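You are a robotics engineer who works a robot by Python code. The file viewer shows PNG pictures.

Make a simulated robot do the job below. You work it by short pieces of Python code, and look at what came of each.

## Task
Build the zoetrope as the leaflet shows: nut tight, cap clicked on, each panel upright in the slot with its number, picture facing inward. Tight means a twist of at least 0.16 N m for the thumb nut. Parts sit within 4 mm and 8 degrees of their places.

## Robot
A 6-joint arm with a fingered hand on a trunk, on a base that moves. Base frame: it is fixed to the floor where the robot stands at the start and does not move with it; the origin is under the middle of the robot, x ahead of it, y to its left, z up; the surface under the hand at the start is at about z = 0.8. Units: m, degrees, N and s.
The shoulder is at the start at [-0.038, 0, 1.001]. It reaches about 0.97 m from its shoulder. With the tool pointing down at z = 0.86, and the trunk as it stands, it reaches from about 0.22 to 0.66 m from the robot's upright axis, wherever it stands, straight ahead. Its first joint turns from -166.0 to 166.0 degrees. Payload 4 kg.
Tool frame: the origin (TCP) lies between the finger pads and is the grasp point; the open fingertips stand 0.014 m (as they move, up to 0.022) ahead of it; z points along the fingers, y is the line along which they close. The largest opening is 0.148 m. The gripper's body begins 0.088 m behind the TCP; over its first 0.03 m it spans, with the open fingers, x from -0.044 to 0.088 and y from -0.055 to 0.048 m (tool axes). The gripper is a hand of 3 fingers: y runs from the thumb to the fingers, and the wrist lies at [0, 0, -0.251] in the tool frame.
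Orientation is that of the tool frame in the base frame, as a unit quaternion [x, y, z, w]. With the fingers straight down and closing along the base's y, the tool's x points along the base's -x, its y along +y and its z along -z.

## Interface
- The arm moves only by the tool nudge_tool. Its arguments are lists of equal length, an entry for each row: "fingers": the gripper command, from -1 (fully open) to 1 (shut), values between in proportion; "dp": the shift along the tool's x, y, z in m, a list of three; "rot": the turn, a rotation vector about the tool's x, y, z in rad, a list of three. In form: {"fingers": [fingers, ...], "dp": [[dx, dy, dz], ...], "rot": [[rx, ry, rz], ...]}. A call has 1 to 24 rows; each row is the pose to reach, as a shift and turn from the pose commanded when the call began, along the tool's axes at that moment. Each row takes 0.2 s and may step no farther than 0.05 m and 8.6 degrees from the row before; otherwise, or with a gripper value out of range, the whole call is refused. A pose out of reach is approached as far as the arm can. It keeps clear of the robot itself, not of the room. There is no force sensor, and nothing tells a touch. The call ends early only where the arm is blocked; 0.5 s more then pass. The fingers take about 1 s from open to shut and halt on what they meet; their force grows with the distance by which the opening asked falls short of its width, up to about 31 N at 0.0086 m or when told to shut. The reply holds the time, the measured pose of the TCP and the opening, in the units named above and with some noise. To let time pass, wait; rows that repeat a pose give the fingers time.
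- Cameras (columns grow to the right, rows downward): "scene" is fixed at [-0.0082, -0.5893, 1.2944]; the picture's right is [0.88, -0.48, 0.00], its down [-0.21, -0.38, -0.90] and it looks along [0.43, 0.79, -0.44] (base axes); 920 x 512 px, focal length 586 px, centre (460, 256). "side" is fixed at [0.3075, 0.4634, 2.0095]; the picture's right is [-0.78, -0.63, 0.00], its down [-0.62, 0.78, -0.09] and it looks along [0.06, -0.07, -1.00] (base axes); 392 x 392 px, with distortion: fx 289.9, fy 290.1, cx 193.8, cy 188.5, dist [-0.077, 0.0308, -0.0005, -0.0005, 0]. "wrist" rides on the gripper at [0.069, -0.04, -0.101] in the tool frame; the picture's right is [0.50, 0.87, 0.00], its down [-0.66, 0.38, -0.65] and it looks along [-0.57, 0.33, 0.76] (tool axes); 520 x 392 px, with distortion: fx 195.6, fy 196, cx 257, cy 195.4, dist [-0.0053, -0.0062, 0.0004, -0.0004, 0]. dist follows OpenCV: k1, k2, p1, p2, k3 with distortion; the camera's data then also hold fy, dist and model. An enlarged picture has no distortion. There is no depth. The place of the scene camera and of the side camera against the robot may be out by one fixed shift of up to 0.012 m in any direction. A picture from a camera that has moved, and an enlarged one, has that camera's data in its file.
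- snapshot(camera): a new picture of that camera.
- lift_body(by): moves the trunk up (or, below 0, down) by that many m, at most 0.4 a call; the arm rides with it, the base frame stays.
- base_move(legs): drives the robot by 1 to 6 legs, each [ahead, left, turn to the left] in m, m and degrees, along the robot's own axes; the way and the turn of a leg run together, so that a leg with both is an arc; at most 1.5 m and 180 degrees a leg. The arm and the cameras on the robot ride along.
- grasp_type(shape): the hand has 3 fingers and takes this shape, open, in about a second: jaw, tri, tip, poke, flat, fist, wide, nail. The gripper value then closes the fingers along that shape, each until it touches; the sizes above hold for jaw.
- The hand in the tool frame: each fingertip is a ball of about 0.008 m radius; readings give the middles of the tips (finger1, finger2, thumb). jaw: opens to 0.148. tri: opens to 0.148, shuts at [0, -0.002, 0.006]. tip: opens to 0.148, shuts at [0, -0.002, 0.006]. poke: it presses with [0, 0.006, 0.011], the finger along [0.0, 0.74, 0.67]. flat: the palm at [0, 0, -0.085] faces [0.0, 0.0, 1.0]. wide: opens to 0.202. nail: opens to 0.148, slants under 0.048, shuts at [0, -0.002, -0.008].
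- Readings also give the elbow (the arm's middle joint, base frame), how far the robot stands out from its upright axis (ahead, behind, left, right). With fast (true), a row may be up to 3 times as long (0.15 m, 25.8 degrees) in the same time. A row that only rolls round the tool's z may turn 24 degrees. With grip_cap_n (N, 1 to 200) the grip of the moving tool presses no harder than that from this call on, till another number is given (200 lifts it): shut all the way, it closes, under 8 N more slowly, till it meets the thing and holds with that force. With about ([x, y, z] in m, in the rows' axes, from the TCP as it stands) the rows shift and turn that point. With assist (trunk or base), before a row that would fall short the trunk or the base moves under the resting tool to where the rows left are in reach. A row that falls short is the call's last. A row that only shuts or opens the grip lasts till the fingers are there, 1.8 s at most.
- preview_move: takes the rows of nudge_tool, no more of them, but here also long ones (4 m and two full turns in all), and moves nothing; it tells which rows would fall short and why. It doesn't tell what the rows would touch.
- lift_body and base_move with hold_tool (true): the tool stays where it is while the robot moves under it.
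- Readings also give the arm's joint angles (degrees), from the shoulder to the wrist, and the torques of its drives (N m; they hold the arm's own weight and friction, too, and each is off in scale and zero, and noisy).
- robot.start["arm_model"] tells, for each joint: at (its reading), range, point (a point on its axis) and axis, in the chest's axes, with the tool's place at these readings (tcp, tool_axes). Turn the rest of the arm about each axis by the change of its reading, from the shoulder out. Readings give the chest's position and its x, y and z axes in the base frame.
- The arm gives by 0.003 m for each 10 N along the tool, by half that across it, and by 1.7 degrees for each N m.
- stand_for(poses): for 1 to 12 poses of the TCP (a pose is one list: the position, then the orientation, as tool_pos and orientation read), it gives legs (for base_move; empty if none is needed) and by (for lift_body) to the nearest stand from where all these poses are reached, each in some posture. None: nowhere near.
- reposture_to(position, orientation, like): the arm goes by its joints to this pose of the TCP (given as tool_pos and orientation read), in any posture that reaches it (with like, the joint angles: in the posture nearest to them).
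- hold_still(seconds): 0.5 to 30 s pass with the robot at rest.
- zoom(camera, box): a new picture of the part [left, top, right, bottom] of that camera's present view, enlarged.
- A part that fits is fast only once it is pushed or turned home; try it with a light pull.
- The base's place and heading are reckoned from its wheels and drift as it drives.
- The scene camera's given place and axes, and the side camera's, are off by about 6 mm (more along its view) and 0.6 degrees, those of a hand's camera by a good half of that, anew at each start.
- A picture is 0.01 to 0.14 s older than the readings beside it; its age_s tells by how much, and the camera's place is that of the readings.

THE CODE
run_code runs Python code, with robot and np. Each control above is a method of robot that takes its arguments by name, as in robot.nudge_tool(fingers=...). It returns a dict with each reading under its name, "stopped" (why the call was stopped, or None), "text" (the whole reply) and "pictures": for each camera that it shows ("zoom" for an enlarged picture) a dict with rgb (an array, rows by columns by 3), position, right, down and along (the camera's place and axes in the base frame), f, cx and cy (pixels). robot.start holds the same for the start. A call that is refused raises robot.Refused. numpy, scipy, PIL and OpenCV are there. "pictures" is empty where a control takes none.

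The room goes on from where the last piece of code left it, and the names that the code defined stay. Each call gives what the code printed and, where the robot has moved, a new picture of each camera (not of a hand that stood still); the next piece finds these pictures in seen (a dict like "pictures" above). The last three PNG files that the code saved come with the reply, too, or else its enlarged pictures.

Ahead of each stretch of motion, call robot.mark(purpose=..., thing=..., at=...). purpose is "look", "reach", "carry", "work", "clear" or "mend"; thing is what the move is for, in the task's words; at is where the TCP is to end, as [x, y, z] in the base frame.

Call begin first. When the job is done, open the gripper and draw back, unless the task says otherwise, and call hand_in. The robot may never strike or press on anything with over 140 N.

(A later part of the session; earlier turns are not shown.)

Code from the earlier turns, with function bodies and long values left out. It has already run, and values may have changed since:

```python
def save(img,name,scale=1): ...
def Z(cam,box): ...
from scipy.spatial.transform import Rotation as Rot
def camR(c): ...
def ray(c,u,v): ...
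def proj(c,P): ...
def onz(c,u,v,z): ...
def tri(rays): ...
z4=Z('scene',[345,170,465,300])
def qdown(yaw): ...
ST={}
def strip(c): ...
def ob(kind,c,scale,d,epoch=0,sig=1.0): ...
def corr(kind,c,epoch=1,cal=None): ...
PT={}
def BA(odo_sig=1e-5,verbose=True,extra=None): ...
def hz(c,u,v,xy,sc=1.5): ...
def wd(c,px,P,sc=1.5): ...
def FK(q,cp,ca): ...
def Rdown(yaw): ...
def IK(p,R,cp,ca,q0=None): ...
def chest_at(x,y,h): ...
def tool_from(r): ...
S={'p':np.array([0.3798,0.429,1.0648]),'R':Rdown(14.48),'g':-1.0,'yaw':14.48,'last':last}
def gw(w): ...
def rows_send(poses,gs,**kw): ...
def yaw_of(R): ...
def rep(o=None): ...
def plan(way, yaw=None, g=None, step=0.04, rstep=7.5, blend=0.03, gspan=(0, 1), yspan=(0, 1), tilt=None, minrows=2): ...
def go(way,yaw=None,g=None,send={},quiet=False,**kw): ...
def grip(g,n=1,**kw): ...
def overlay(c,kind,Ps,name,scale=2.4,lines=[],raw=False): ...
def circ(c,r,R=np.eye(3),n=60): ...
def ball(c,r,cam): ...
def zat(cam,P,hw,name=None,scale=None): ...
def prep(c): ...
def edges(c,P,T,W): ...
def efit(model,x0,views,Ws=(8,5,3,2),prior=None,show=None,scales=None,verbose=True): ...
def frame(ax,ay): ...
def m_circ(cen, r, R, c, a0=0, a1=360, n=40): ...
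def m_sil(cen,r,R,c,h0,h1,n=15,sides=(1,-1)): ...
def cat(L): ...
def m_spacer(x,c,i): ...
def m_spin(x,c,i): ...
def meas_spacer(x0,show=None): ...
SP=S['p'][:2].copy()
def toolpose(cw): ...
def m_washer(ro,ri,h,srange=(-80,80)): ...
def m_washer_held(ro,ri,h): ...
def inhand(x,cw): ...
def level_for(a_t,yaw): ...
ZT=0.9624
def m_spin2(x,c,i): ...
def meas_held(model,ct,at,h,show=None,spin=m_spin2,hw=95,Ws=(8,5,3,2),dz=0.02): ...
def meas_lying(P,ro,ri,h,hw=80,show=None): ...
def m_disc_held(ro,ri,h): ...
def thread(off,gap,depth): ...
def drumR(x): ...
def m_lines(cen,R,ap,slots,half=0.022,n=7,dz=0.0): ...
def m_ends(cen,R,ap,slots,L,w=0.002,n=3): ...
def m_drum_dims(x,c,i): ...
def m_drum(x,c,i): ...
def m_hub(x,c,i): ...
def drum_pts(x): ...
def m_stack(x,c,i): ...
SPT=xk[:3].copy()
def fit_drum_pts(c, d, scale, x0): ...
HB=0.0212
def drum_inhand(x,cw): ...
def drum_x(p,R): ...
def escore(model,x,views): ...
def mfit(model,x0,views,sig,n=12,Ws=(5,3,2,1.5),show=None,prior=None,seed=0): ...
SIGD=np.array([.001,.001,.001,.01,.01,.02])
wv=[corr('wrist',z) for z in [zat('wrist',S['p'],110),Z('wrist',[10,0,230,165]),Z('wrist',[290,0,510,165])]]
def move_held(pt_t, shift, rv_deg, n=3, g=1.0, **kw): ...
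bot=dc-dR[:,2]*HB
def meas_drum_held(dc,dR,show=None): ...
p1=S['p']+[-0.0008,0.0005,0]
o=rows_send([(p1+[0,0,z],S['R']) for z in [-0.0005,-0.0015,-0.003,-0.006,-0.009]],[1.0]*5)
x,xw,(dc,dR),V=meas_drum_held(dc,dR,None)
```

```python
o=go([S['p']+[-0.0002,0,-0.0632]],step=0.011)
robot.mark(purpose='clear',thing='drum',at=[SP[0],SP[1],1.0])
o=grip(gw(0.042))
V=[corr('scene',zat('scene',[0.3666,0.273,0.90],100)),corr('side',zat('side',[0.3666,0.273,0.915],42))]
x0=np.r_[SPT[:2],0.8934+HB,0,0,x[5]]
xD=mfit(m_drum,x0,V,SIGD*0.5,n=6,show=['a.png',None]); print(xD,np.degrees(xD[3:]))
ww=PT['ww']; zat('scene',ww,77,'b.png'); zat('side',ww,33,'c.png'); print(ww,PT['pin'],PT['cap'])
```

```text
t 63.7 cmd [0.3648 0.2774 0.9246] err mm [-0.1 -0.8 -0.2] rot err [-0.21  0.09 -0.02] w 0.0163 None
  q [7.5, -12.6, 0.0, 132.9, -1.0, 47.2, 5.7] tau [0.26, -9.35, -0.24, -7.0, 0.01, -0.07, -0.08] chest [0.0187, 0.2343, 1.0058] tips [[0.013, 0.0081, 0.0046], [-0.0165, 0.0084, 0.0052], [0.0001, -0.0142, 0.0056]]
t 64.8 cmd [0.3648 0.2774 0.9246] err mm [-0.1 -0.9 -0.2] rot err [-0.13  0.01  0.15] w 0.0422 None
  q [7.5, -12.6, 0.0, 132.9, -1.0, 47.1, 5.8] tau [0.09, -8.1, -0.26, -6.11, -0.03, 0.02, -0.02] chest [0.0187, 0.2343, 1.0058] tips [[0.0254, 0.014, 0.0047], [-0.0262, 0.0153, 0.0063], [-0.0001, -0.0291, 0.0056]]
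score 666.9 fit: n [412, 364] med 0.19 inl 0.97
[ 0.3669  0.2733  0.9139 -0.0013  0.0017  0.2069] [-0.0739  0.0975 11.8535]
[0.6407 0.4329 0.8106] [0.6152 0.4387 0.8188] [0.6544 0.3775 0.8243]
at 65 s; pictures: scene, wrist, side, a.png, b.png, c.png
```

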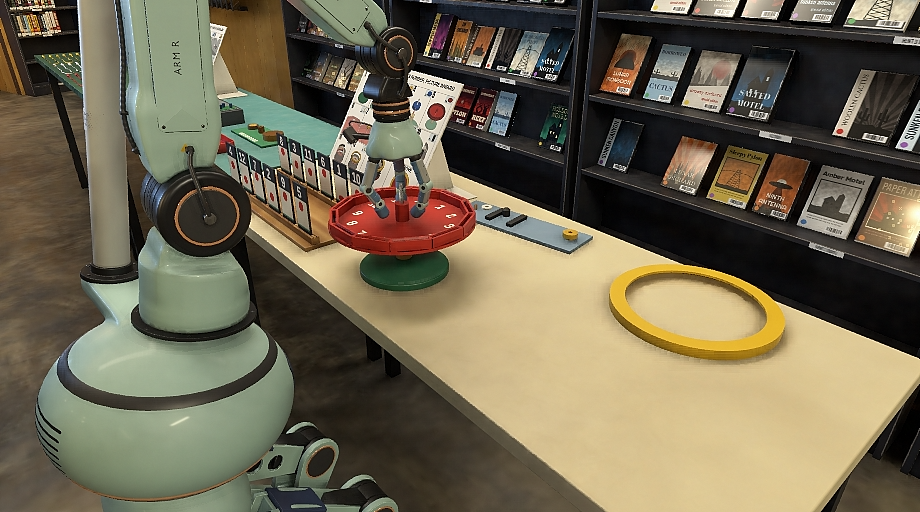

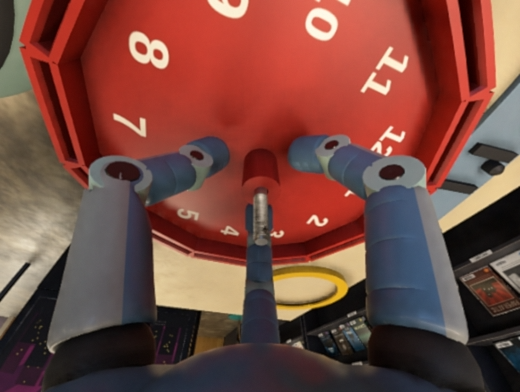

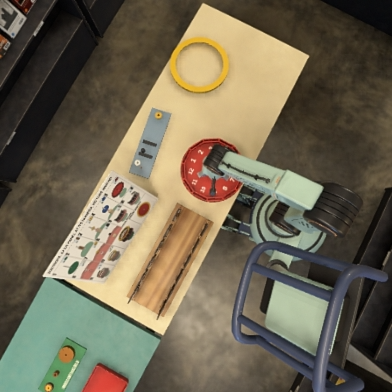

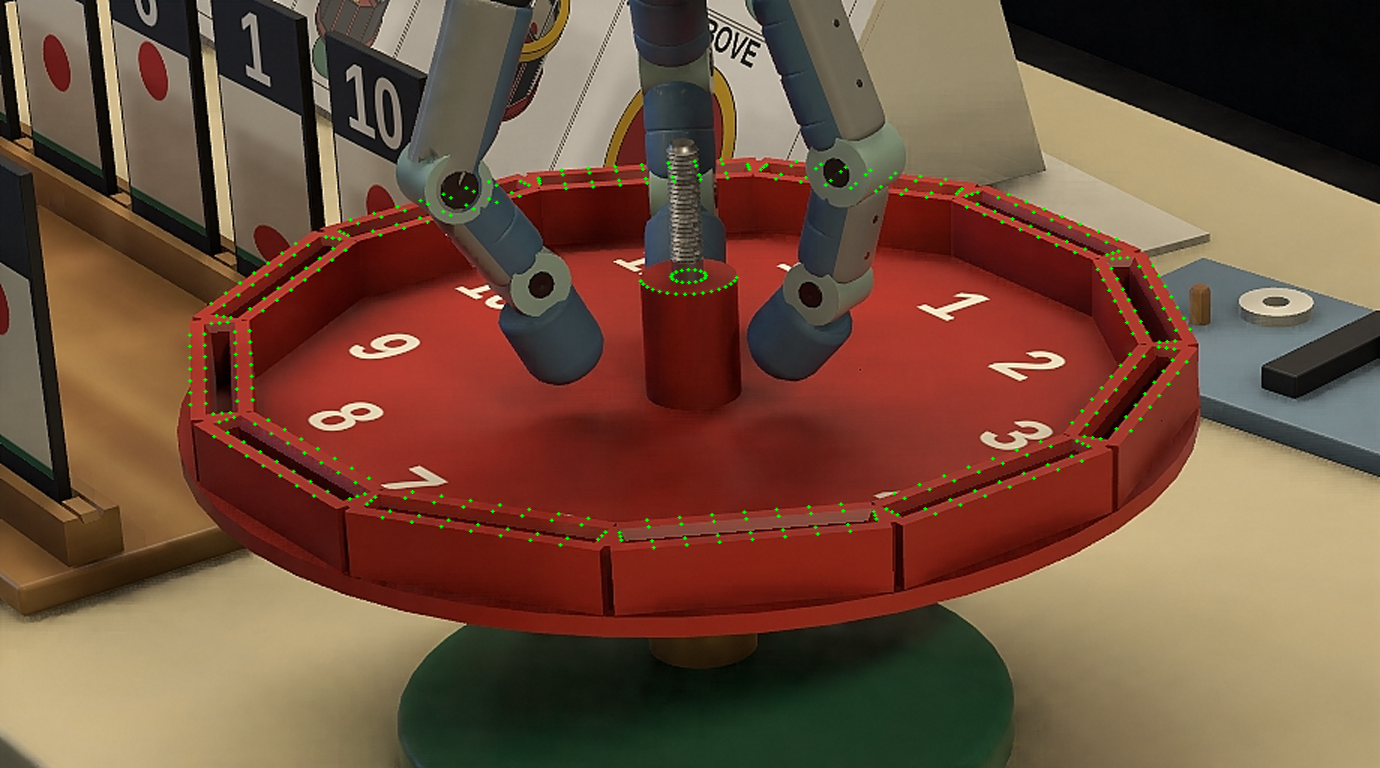

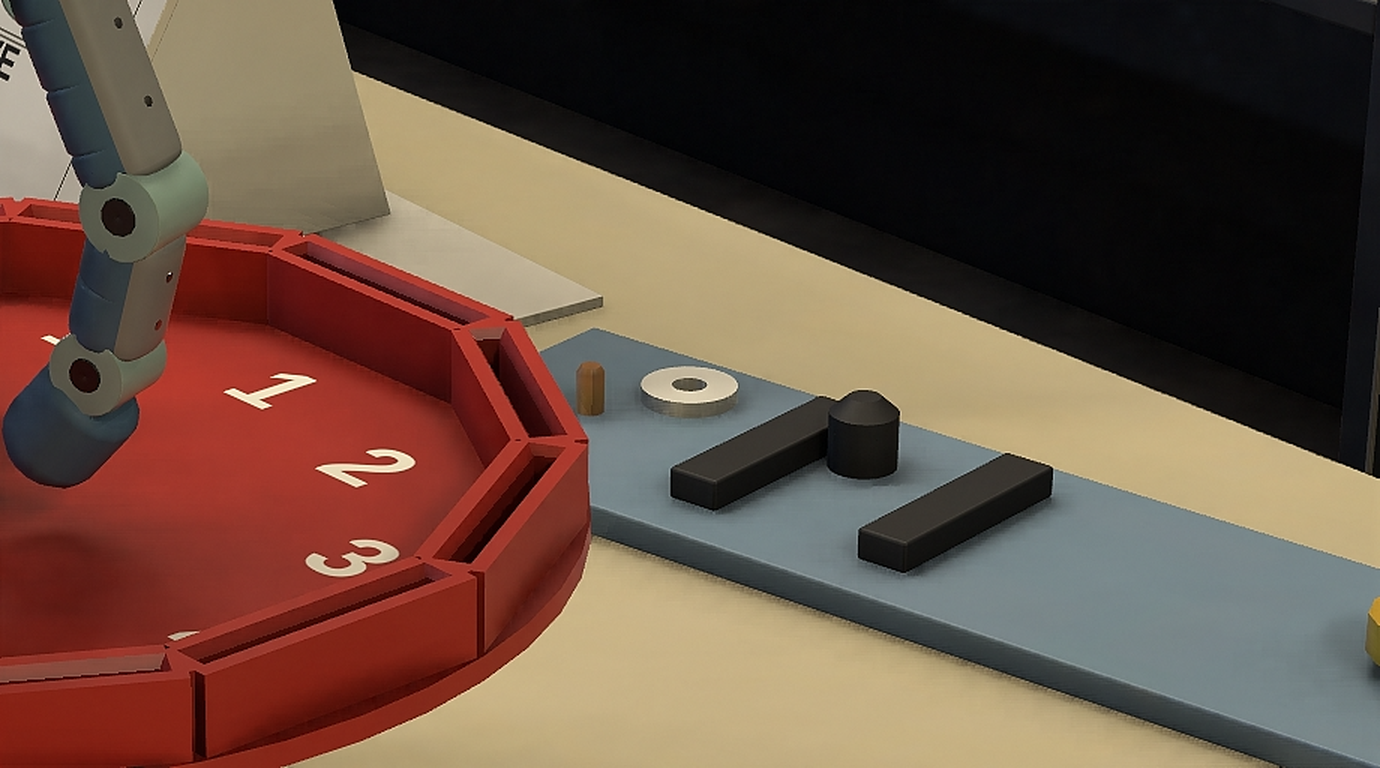

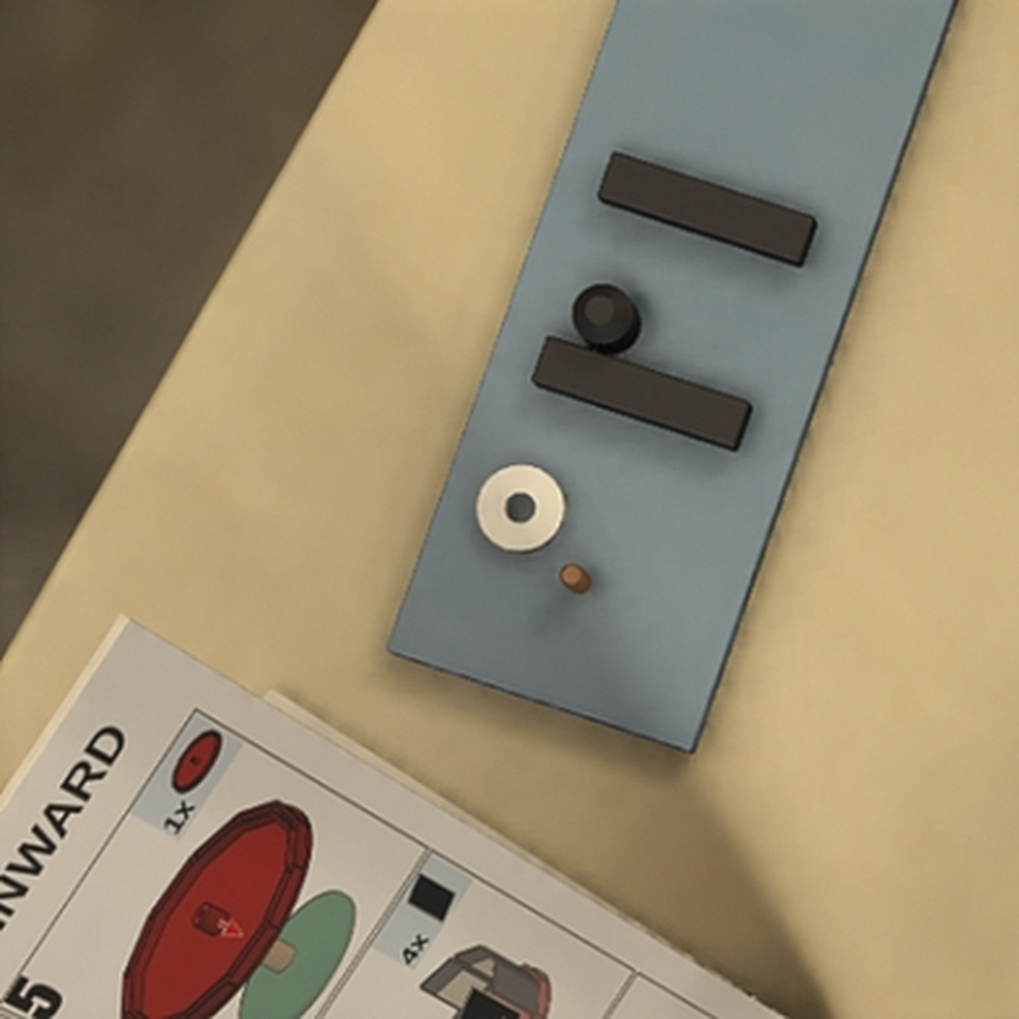

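```python
t_=zat('side',ww,33); ct_=corr('side',t_); s_=zat('scene',ww,77); cs_=corr('scene',s_)
print('leaflet top corner',tri([ray(corr('scene',ST['h2s']),1385/1.6,285/1.6),ray(ct_,124/2.6,617/2.6)]))
print('leaflet foot',tri([ray(cs_,602/1.5,297/1.5),ray(ct_,268/2.6,690/2.6)]))
print('leaflet front foot',onz(corr('scene',ST['h2']),858/1.6,830/1.6,0.801), onz(corr('scene',z4),707/1.5,270/1.5,0.80))
for n,p in [('bar far-near',(533,384)),('bar near',(737,449)),('bar far',(546,337))]:
    q=onz(ct_,p[0]/2.6,p[1]/2.6,0.8145); print(n,q,np.degrees(np.arctan2(*(q-ww)[1::-1])),np.linalg.norm((q-ww)[:2]))
xww=efit(m_washer(0.012,0.0043,0.004),np.r_[ww,0,0],[cs_,ct_],prior=np.array([1,1,1,1e-4,1e-4]),Ws=(4,3,2)); print(xww)
```

```text
leaflet top corner (array([0.6246, 0.5116, 1.0626]), [1.1, 1.1])
leaflet foot (array([0.6654, 0.5161, 0.8004]), [0.3, 0.3])
leaflet front foot [0.4884 0.5135 0.801 ] [0.4761 0.494  0.8   ]
bar far-near [0.6585 0.4041 0.8145] -58.33554175680227 0.03388220730095787
bar near [0.6026 0.383  0.8145] -127.36184528553268 0.06280003495448605
bar far [0.6641 0.3916 0.8145] -60.44863663285449 0.047488496722766414
fit: n [88, 88] med 0.1 inl 0.92
[ 0.6406  0.433   0.8104 -0.      0.    ]
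at 65 s; pictures: 237_zoom.png, 239_zoom.png
```

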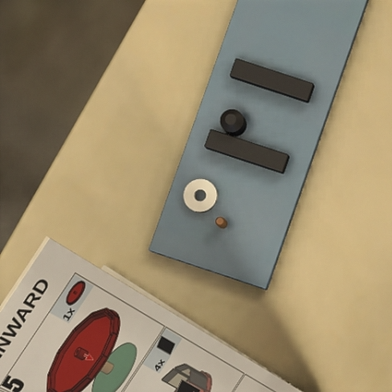

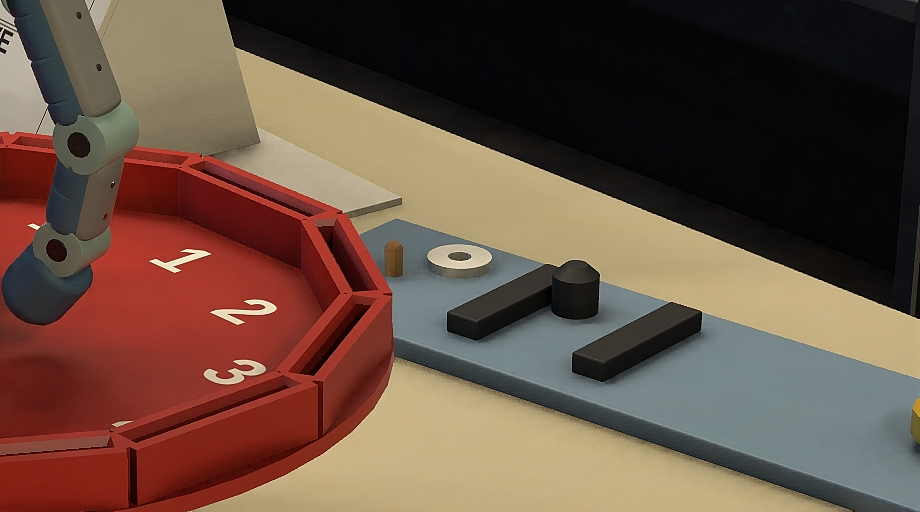

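```python
OFF=np.array([-0.0005,0.0012,-0.0006]); t=xww[:3]+OFF
robot.mark(purpose='reach',thing='white washer',at=[t[0],t[1],0.808])
o=go([[S['p'][0],S['p'][1],1.0],[0.43,0.29,1.0]],tilt=[0,0,0],blend=0.02,yspan=(0.4,1),quiet=True)
r=robot.grasp_type(shape='nail'); S['g']=-1.0; S['last']=r
o=go([[0.56,0.335,0.98],[0.637,0.415,0.885],[t[0],t[1],0.858],[t[0],t[1],0.835]],yaw=-55,g=gw(0.036),blend=[0.06,0.04,0.015],gspan=(0,0.45),yspan=(0,0.7))
a=zat('wrist',xww[:3]+[0,0,0.005],80); b=zat('scene',xww[:3]+[0,0,0.03],77,'b.png'); cw=corr('wrist',a)
x=mfit(m_washer(0.012,0.0043,0.004),xww,[cw],np.array([.001,.001,0,0,0]),n=6,prior=np.array([1,1,0.001,1e-4,1e-4]),Ws=(12,8,5,3,2),show=['a.png']); pt,Rt=toolpose(cw); d=x[:3]-pt; print(x,d*1000,(pt-S['p'])*1000)
```

```text
t 70.0 cmd [0.6401 0.4342 0.835 ] err mm [ 0.7 -1.1 -0.3] rot err [-0.1   0.05 -0.03] w 0.0374 None
  q [-3.5, 36.4, 0.0, 72.0, -0.9, 60.3, -16.6] tau [0.16, -23.15, 0.03, -6.69, 0.08, -0.04, -0.04] chest [0.0186, 0.2343, 1.0058] tips [[0.0216, 0.0129, -0.0076], [-0.0216, 0.0135, -0.0082], [0.0001, -0.0303, -0.0083]]
score 75.2 fit: n [81] med 0.08 inl 0.98
[ 0.6412  0.4336  0.8116  0.     -0.    ] [ -0.3843   1.8768 -23.9996] [ 1.4408 -2.4849  0.609 ]
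at 70 s; pictures: scene, wrist, side, b.png, a.png
```

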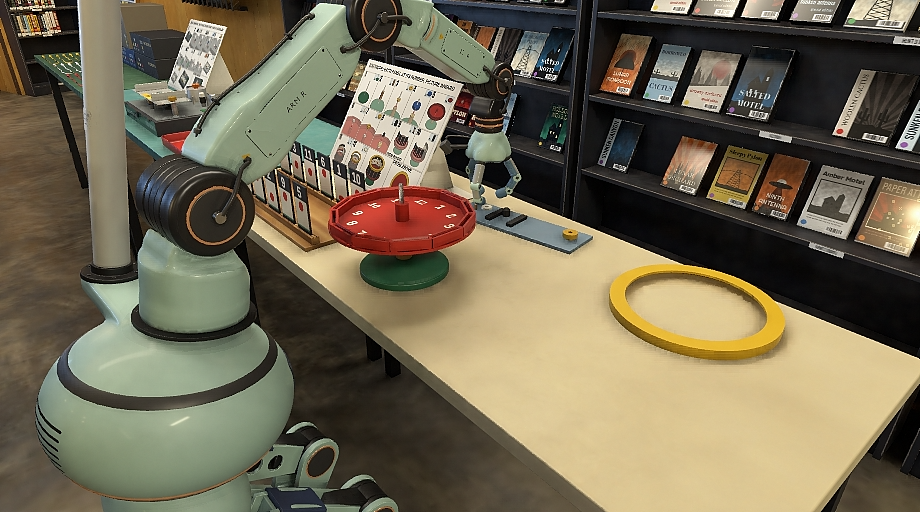

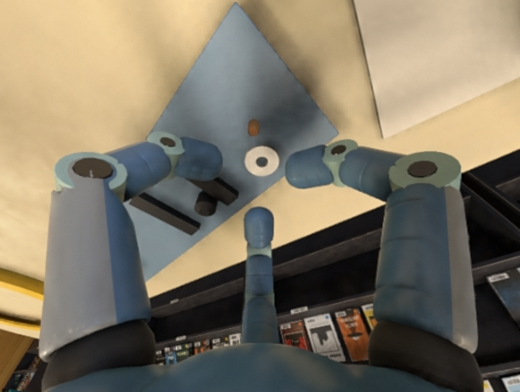

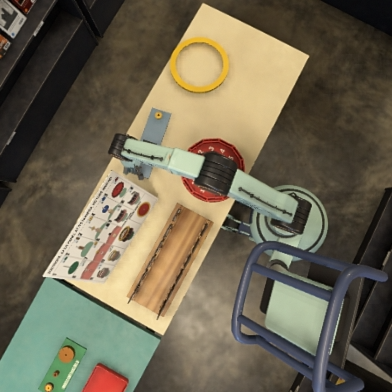

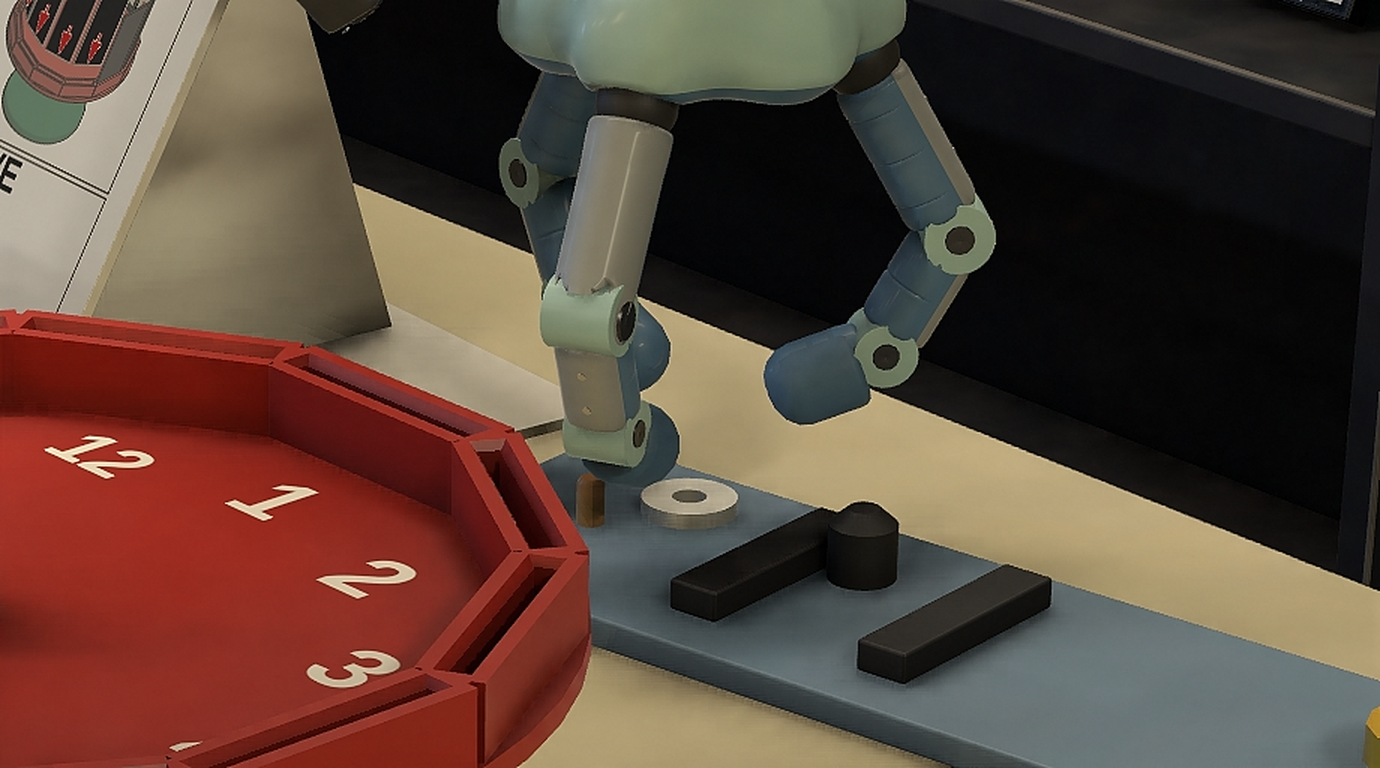

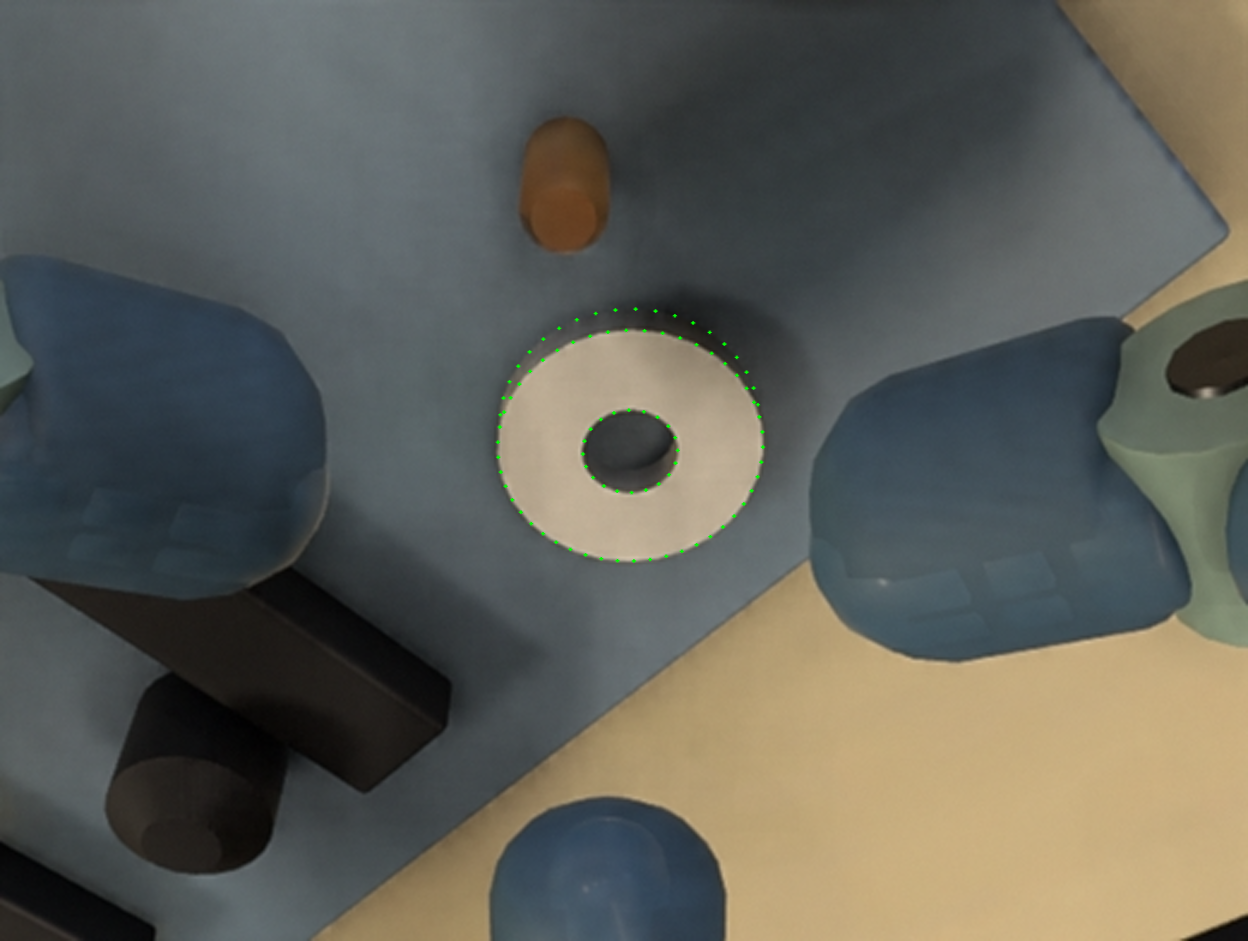

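```python
q=S['p']+[d[0],d[1]*0.8,0]
o=go([q+[0,0,-0.008],q+[0,0,-0.0262]],step=0.008,blend=0.004)
a=zat('wrist',xww[:3],70,'a.png'); b=zat('scene',xww[:3],77); save(b['rgb'][130:360,260:660],'b.png',3.4)
cw=corr('wrist',a); x=efit(m_washer(0.012,0.0043,0.004),x,[cw],prior=np.array([1,1,0.001,1e-4,1e-4]),Ws=(12,8,5,3,2)); pt,Rt=toolpose(cw); print((x[:3]-pt)*1000)
```

```text
t 71.4 cmd [0.6397 0.4357 0.8088] err mm [-1.3  0.7  0.4] rot err [-0.05 -0.1  -0.03] w 0.0358 None
  q [-3.8, 38.4, 0.0, 73.1, -1.0, 57.1, -16.3] tau [-0.16, -23.15, -0.16, -6.3, 0.05, -0.08, -0.08] chest [0.0187, 0.2343, 1.0058] tips [[0.0216, 0.0129, -0.0076], [-0.0216, 0.0135, -0.0082], [-0.0004, -0.0257, -0.0076]]
fit: n [87] med 0.13 inl 0.99
[ 0.7518 -0.9685  3.0372]
at 71 s; pictures: scene, wrist, side, a.png, b.png
```

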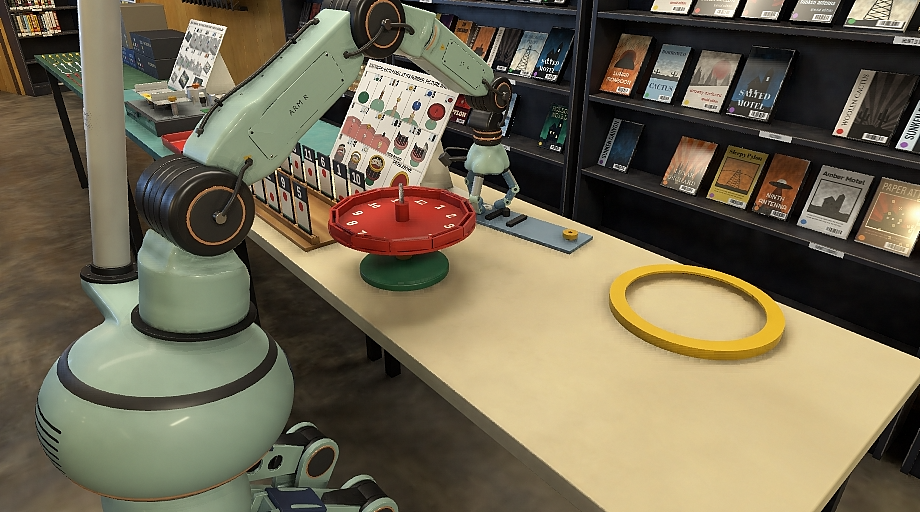

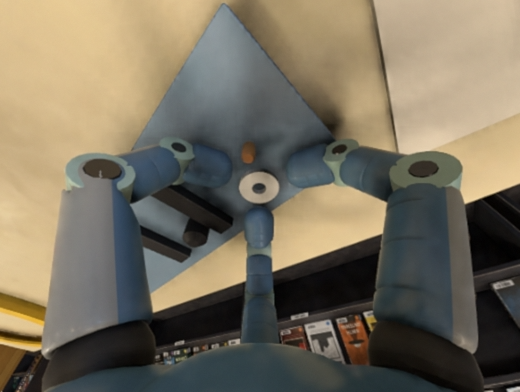

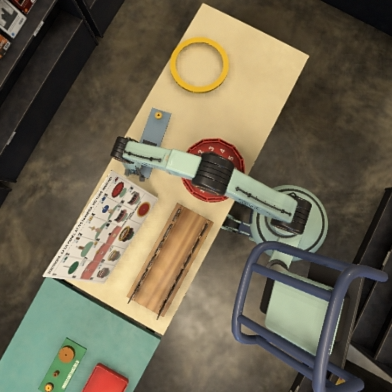

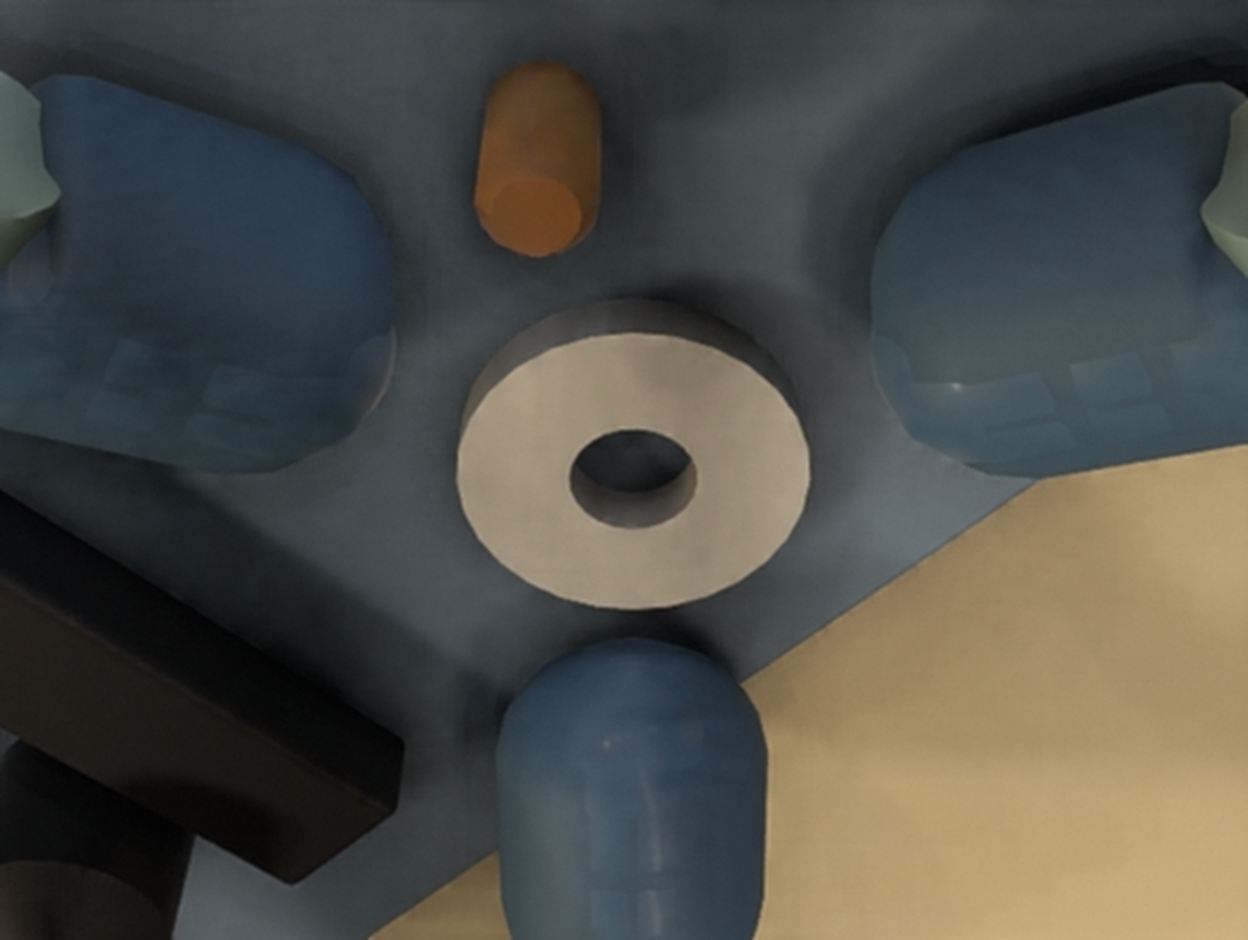

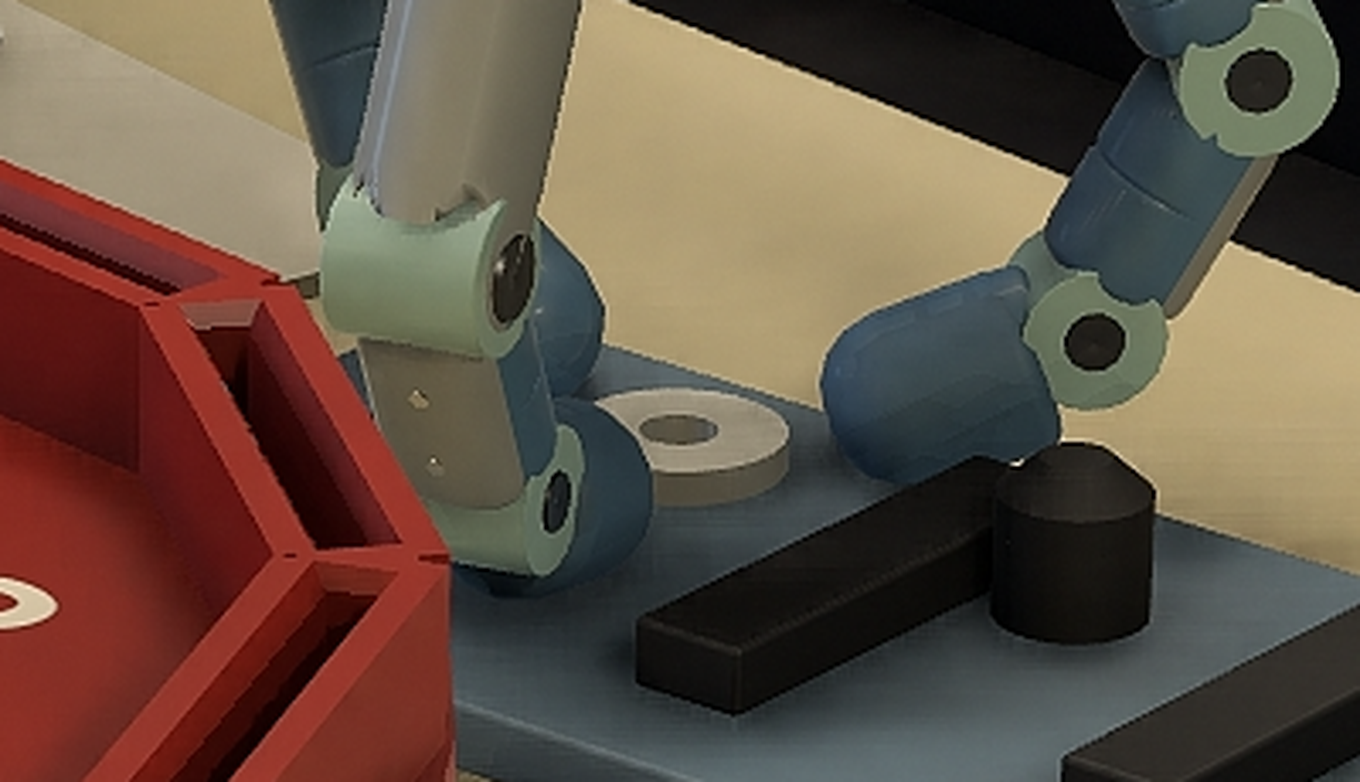

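```python
q=S['p']+[0.0004,-0.0005,-0.0015]
o=rows_send([(q,S['R'])]*2,[S['g'],1.0],grip_cap_n=5); rep(o)
a=zat('wrist',xww[:3],70,'a.png')
robot.mark(purpose='carry',thing='white washer',at=[SP[0],SP[1],0.932])
o=go([S['p']+[0,0,0.022]],step=0.007)
a=zat('wrist',S['p'],70,'b.png'); b=zat('scene',S['p'],77); save(b['rgb'][130:360,260:660],'c.png',3.4)
```

```text
t 72.3 cmd [0.6401 0.4352 0.8073] err mm [ 0.4 -0.4  0.7] rot err [-0.05 -0.1  -0.03] w 0.0231 None
  q [-3.7, 38.5, 0.0, 73.0, -1.0, 57.1, -16.3] tau [-0.5, -22.12, -0.3, -6.0, -0.03, -0.02, -0.01] chest [0.0185, 0.2342, 1.0058] tips [[0.0164, 0.009, -0.0078], [-0.0156, 0.0093, -0.0083], [0.0008, -0.0195, -0.0074]]
t 73.7 cmd [0.6401 0.4352 0.8293] err mm [-0.3 -0.9 -0.7] rot err [-0.05 -0.1  -0.03] w 0.0175 None
  q [-3.7, 37.0, 0.0, 72.2, -0.9, 59.4, -16.4] tau [-0.75, -22.6, -0.1, -6.97, 0.0, 0.09, 0.05] chest [0.0187, 0.2343, 1.0058] tips [[0.0144, 0.0072, -0.0076], [-0.0136, 0.008, -0.0079], [0.0002, -0.0179, -0.0081]]
at 74 s; pictures: scene, wrist, side, a.png, b.png, c.png
```

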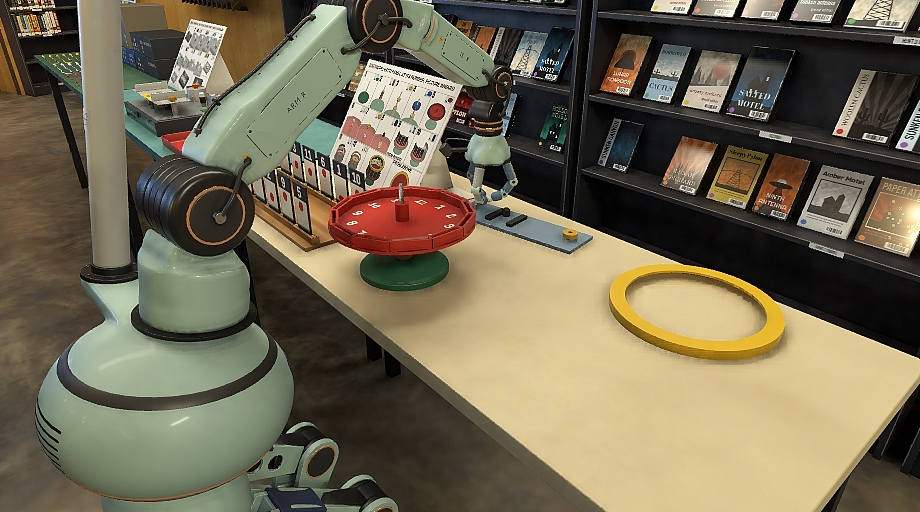

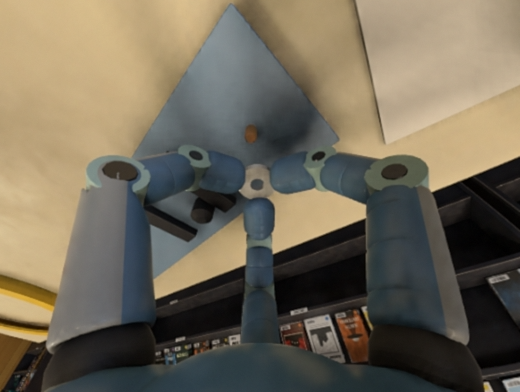

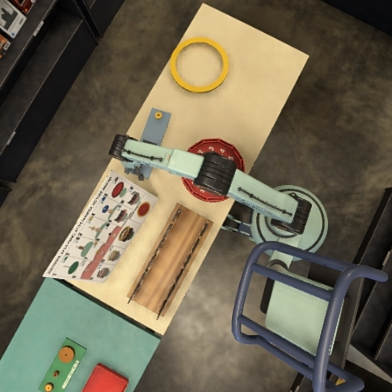

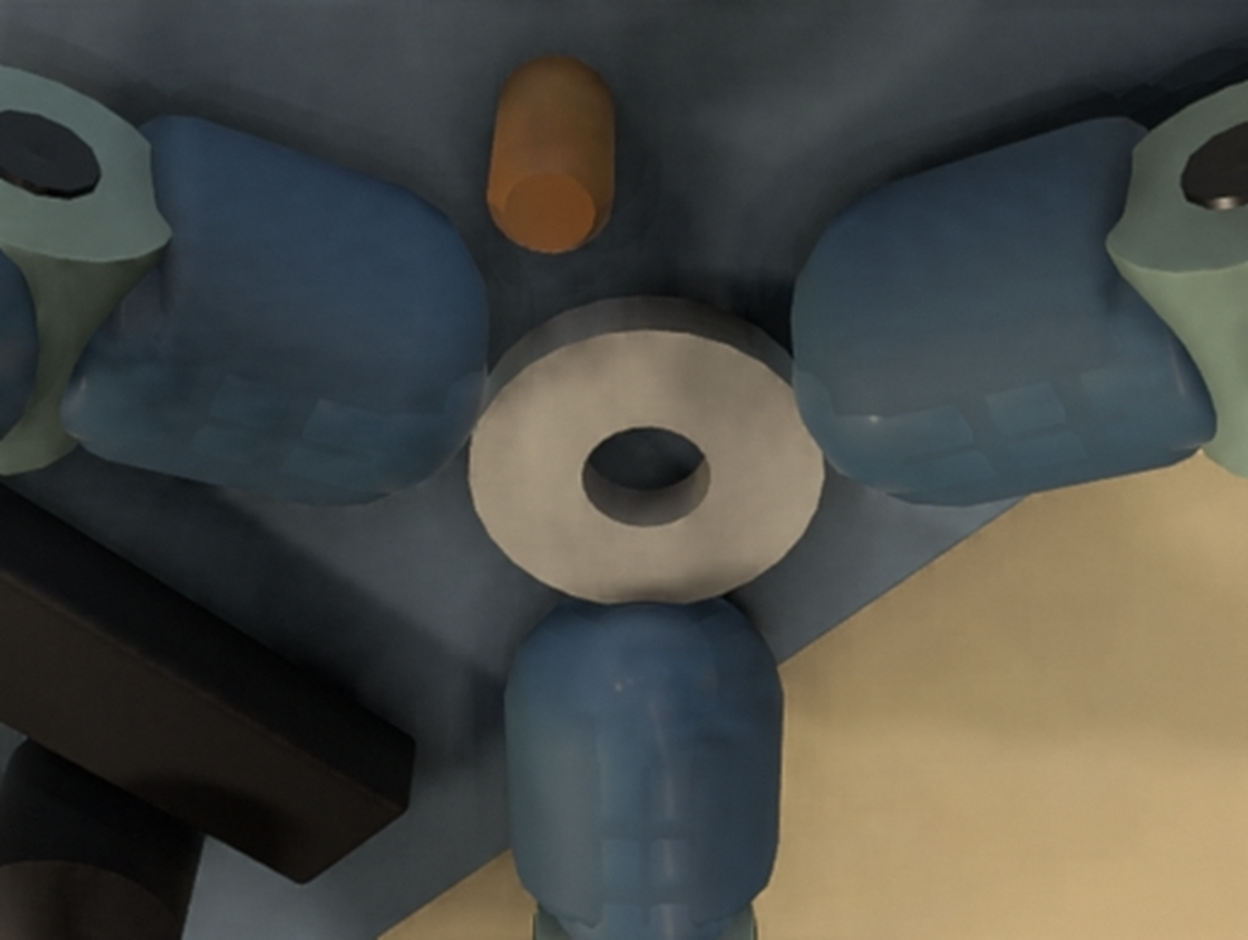

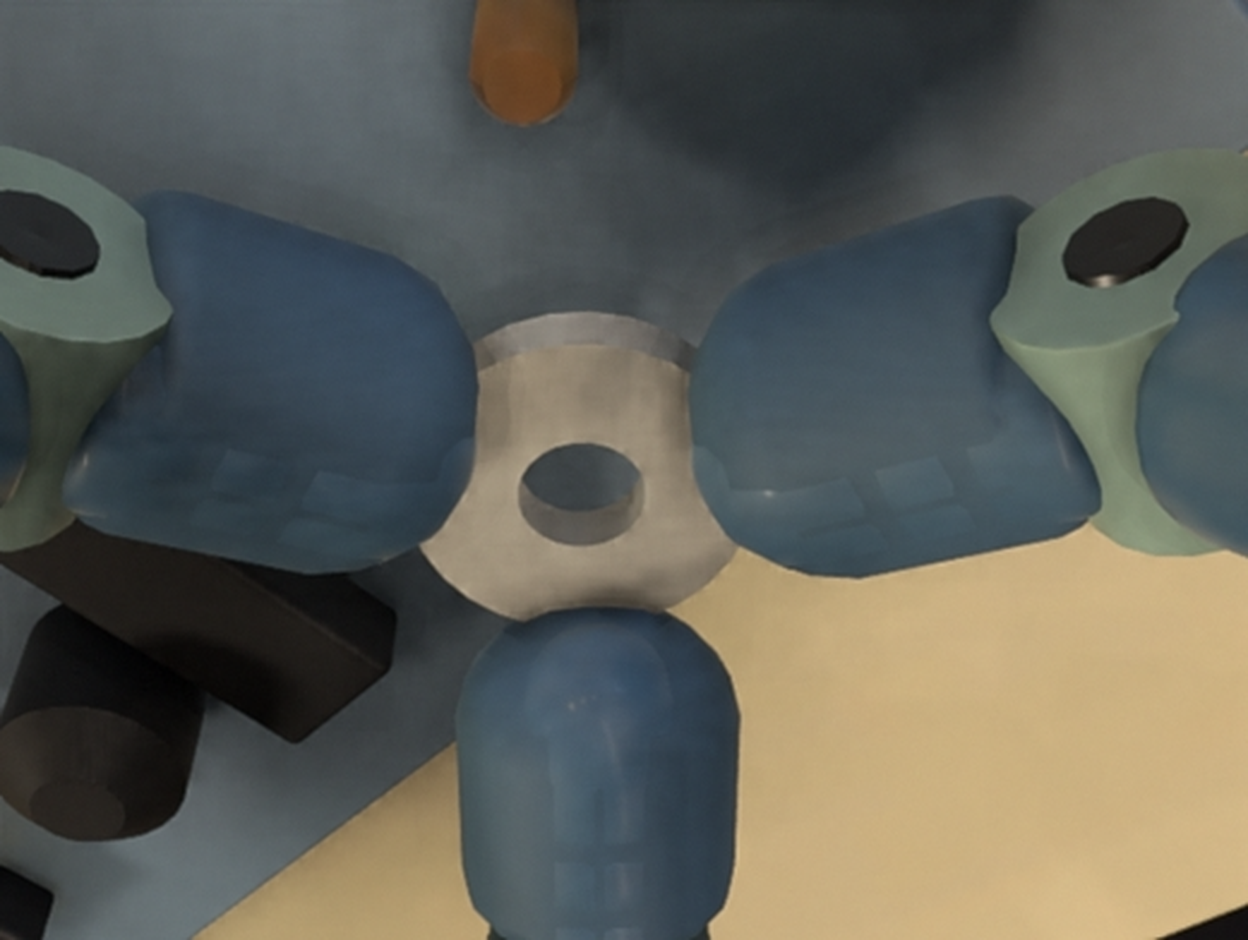

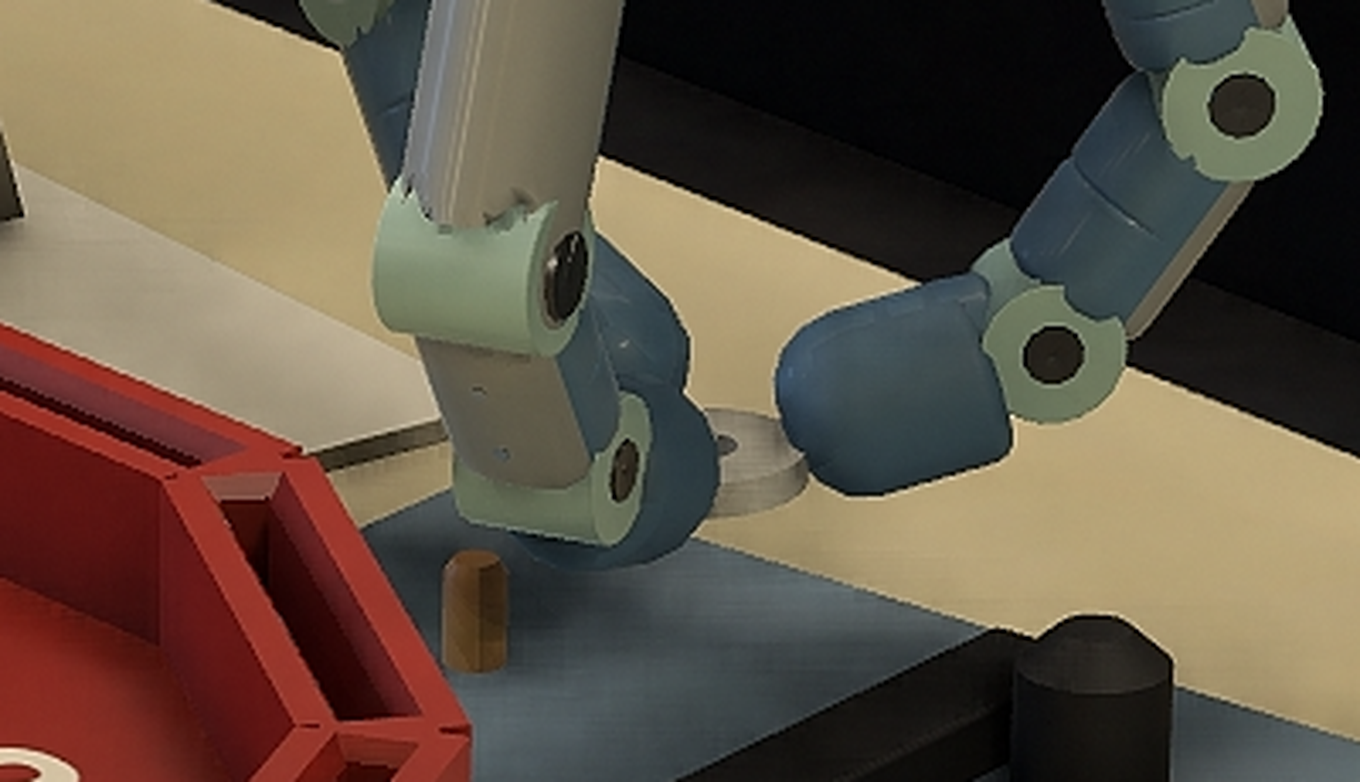

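```python
cw=corr('wrist',a); pt,Rt=toolpose(cw)
p0=onz(cw,581/2.4,494/2.4,pt[2]+0.001)
MW=m_washer_held(0.012,0.0043,0.004)
xw=mfit(MW,np.r_[p0,0,0],[cw],np.array([.0005,.0005,.0005,.02,.02]),n=6,Ws=(8,5,3,2)); ct,at=inhand(xw,cw); print(ct*1000,at,np.degrees(xw[3:]))
yw=-80; rv,R=level_for(at,yw); rv*=0.7; R=Rot.from_rotvec(rv).as_matrix()@Rdown(yw)
SP2=np.array([0.3655,0.2743])
tgt=np.array([SP2[0],SP2[1],ZT+0.004+0.006])-R@ct; print(np.degrees(rv),tgt)
o=go([[0.636,0.42,0.87],[0.57,0.345,0.98],[0.44,0.29,1.0],[tgt[0],tgt[1],1.0],tgt],yaw=yw,tilt=np.degrees(rv),blend=[0.02,0.06,0.04,0.02],yspan=(0.25,0.8))
def m_spin3(x,c,i):
    cen=np.array([x[0],x[1],SPT[2]])
    return m_sil(cen,x[2+i],np.eye(3),c,-0.032,-0.008 if i==0 else -0.024,25)
xw,off,gap,V=meas_held(MW,ct,at,0.004,['a.png','b.png'],spin=m_spin3,hw=80,dz=0.01,Ws=(12,8,5,3,2))
```

```text
score 73.0 fit: n [79] med 0.15 inl 0.99
[-0.1287 -1.8735 -1.8192] [ 0.0323  0.0119 -0.9994] [-1.9344 -0.7133]
[ 1.3605 -0.2429  0.    ] [0.3673 0.2748 0.9706]
t 76.6 cmd [0.3673 0.2748 0.9706] err mm [-1.1 -1.7 -1.8] rot err [-0.13  0.1   0.55] w 0.0177 None
  q [11.6, -15.6, 0.0, 127.4, 4.1, 56.9, -9.6] tau [0.19, -7.08, 0.03, -6.79, -0.06, 0.12, 0.05] chest [0.0186, 0.2343, 1.0058] tips [[0.0143, 0.0071, -0.0076], [-0.0136, 0.008, -0.0079], [0.0002, -0.0179, -0.0081]]
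fit: n [48, 80] med 0.19 inl 0.97
fit: n [48, 50] med 0.17 inl 0.99
bottom [0.3655 0.2701 0.9678] gap mm 4.3 tilt [2.1635 0.5949] spindle [0.3663 0.2721 0.0038 0.004 ] offset mm [0.7591 2.0216] in hand (array([-0.001 , -0.0019, -0.0012]), array([-0.0214,  0.0097, -0.9997]))
at 77 s; pictures: scene, wrist, side, a.png, b.png
```

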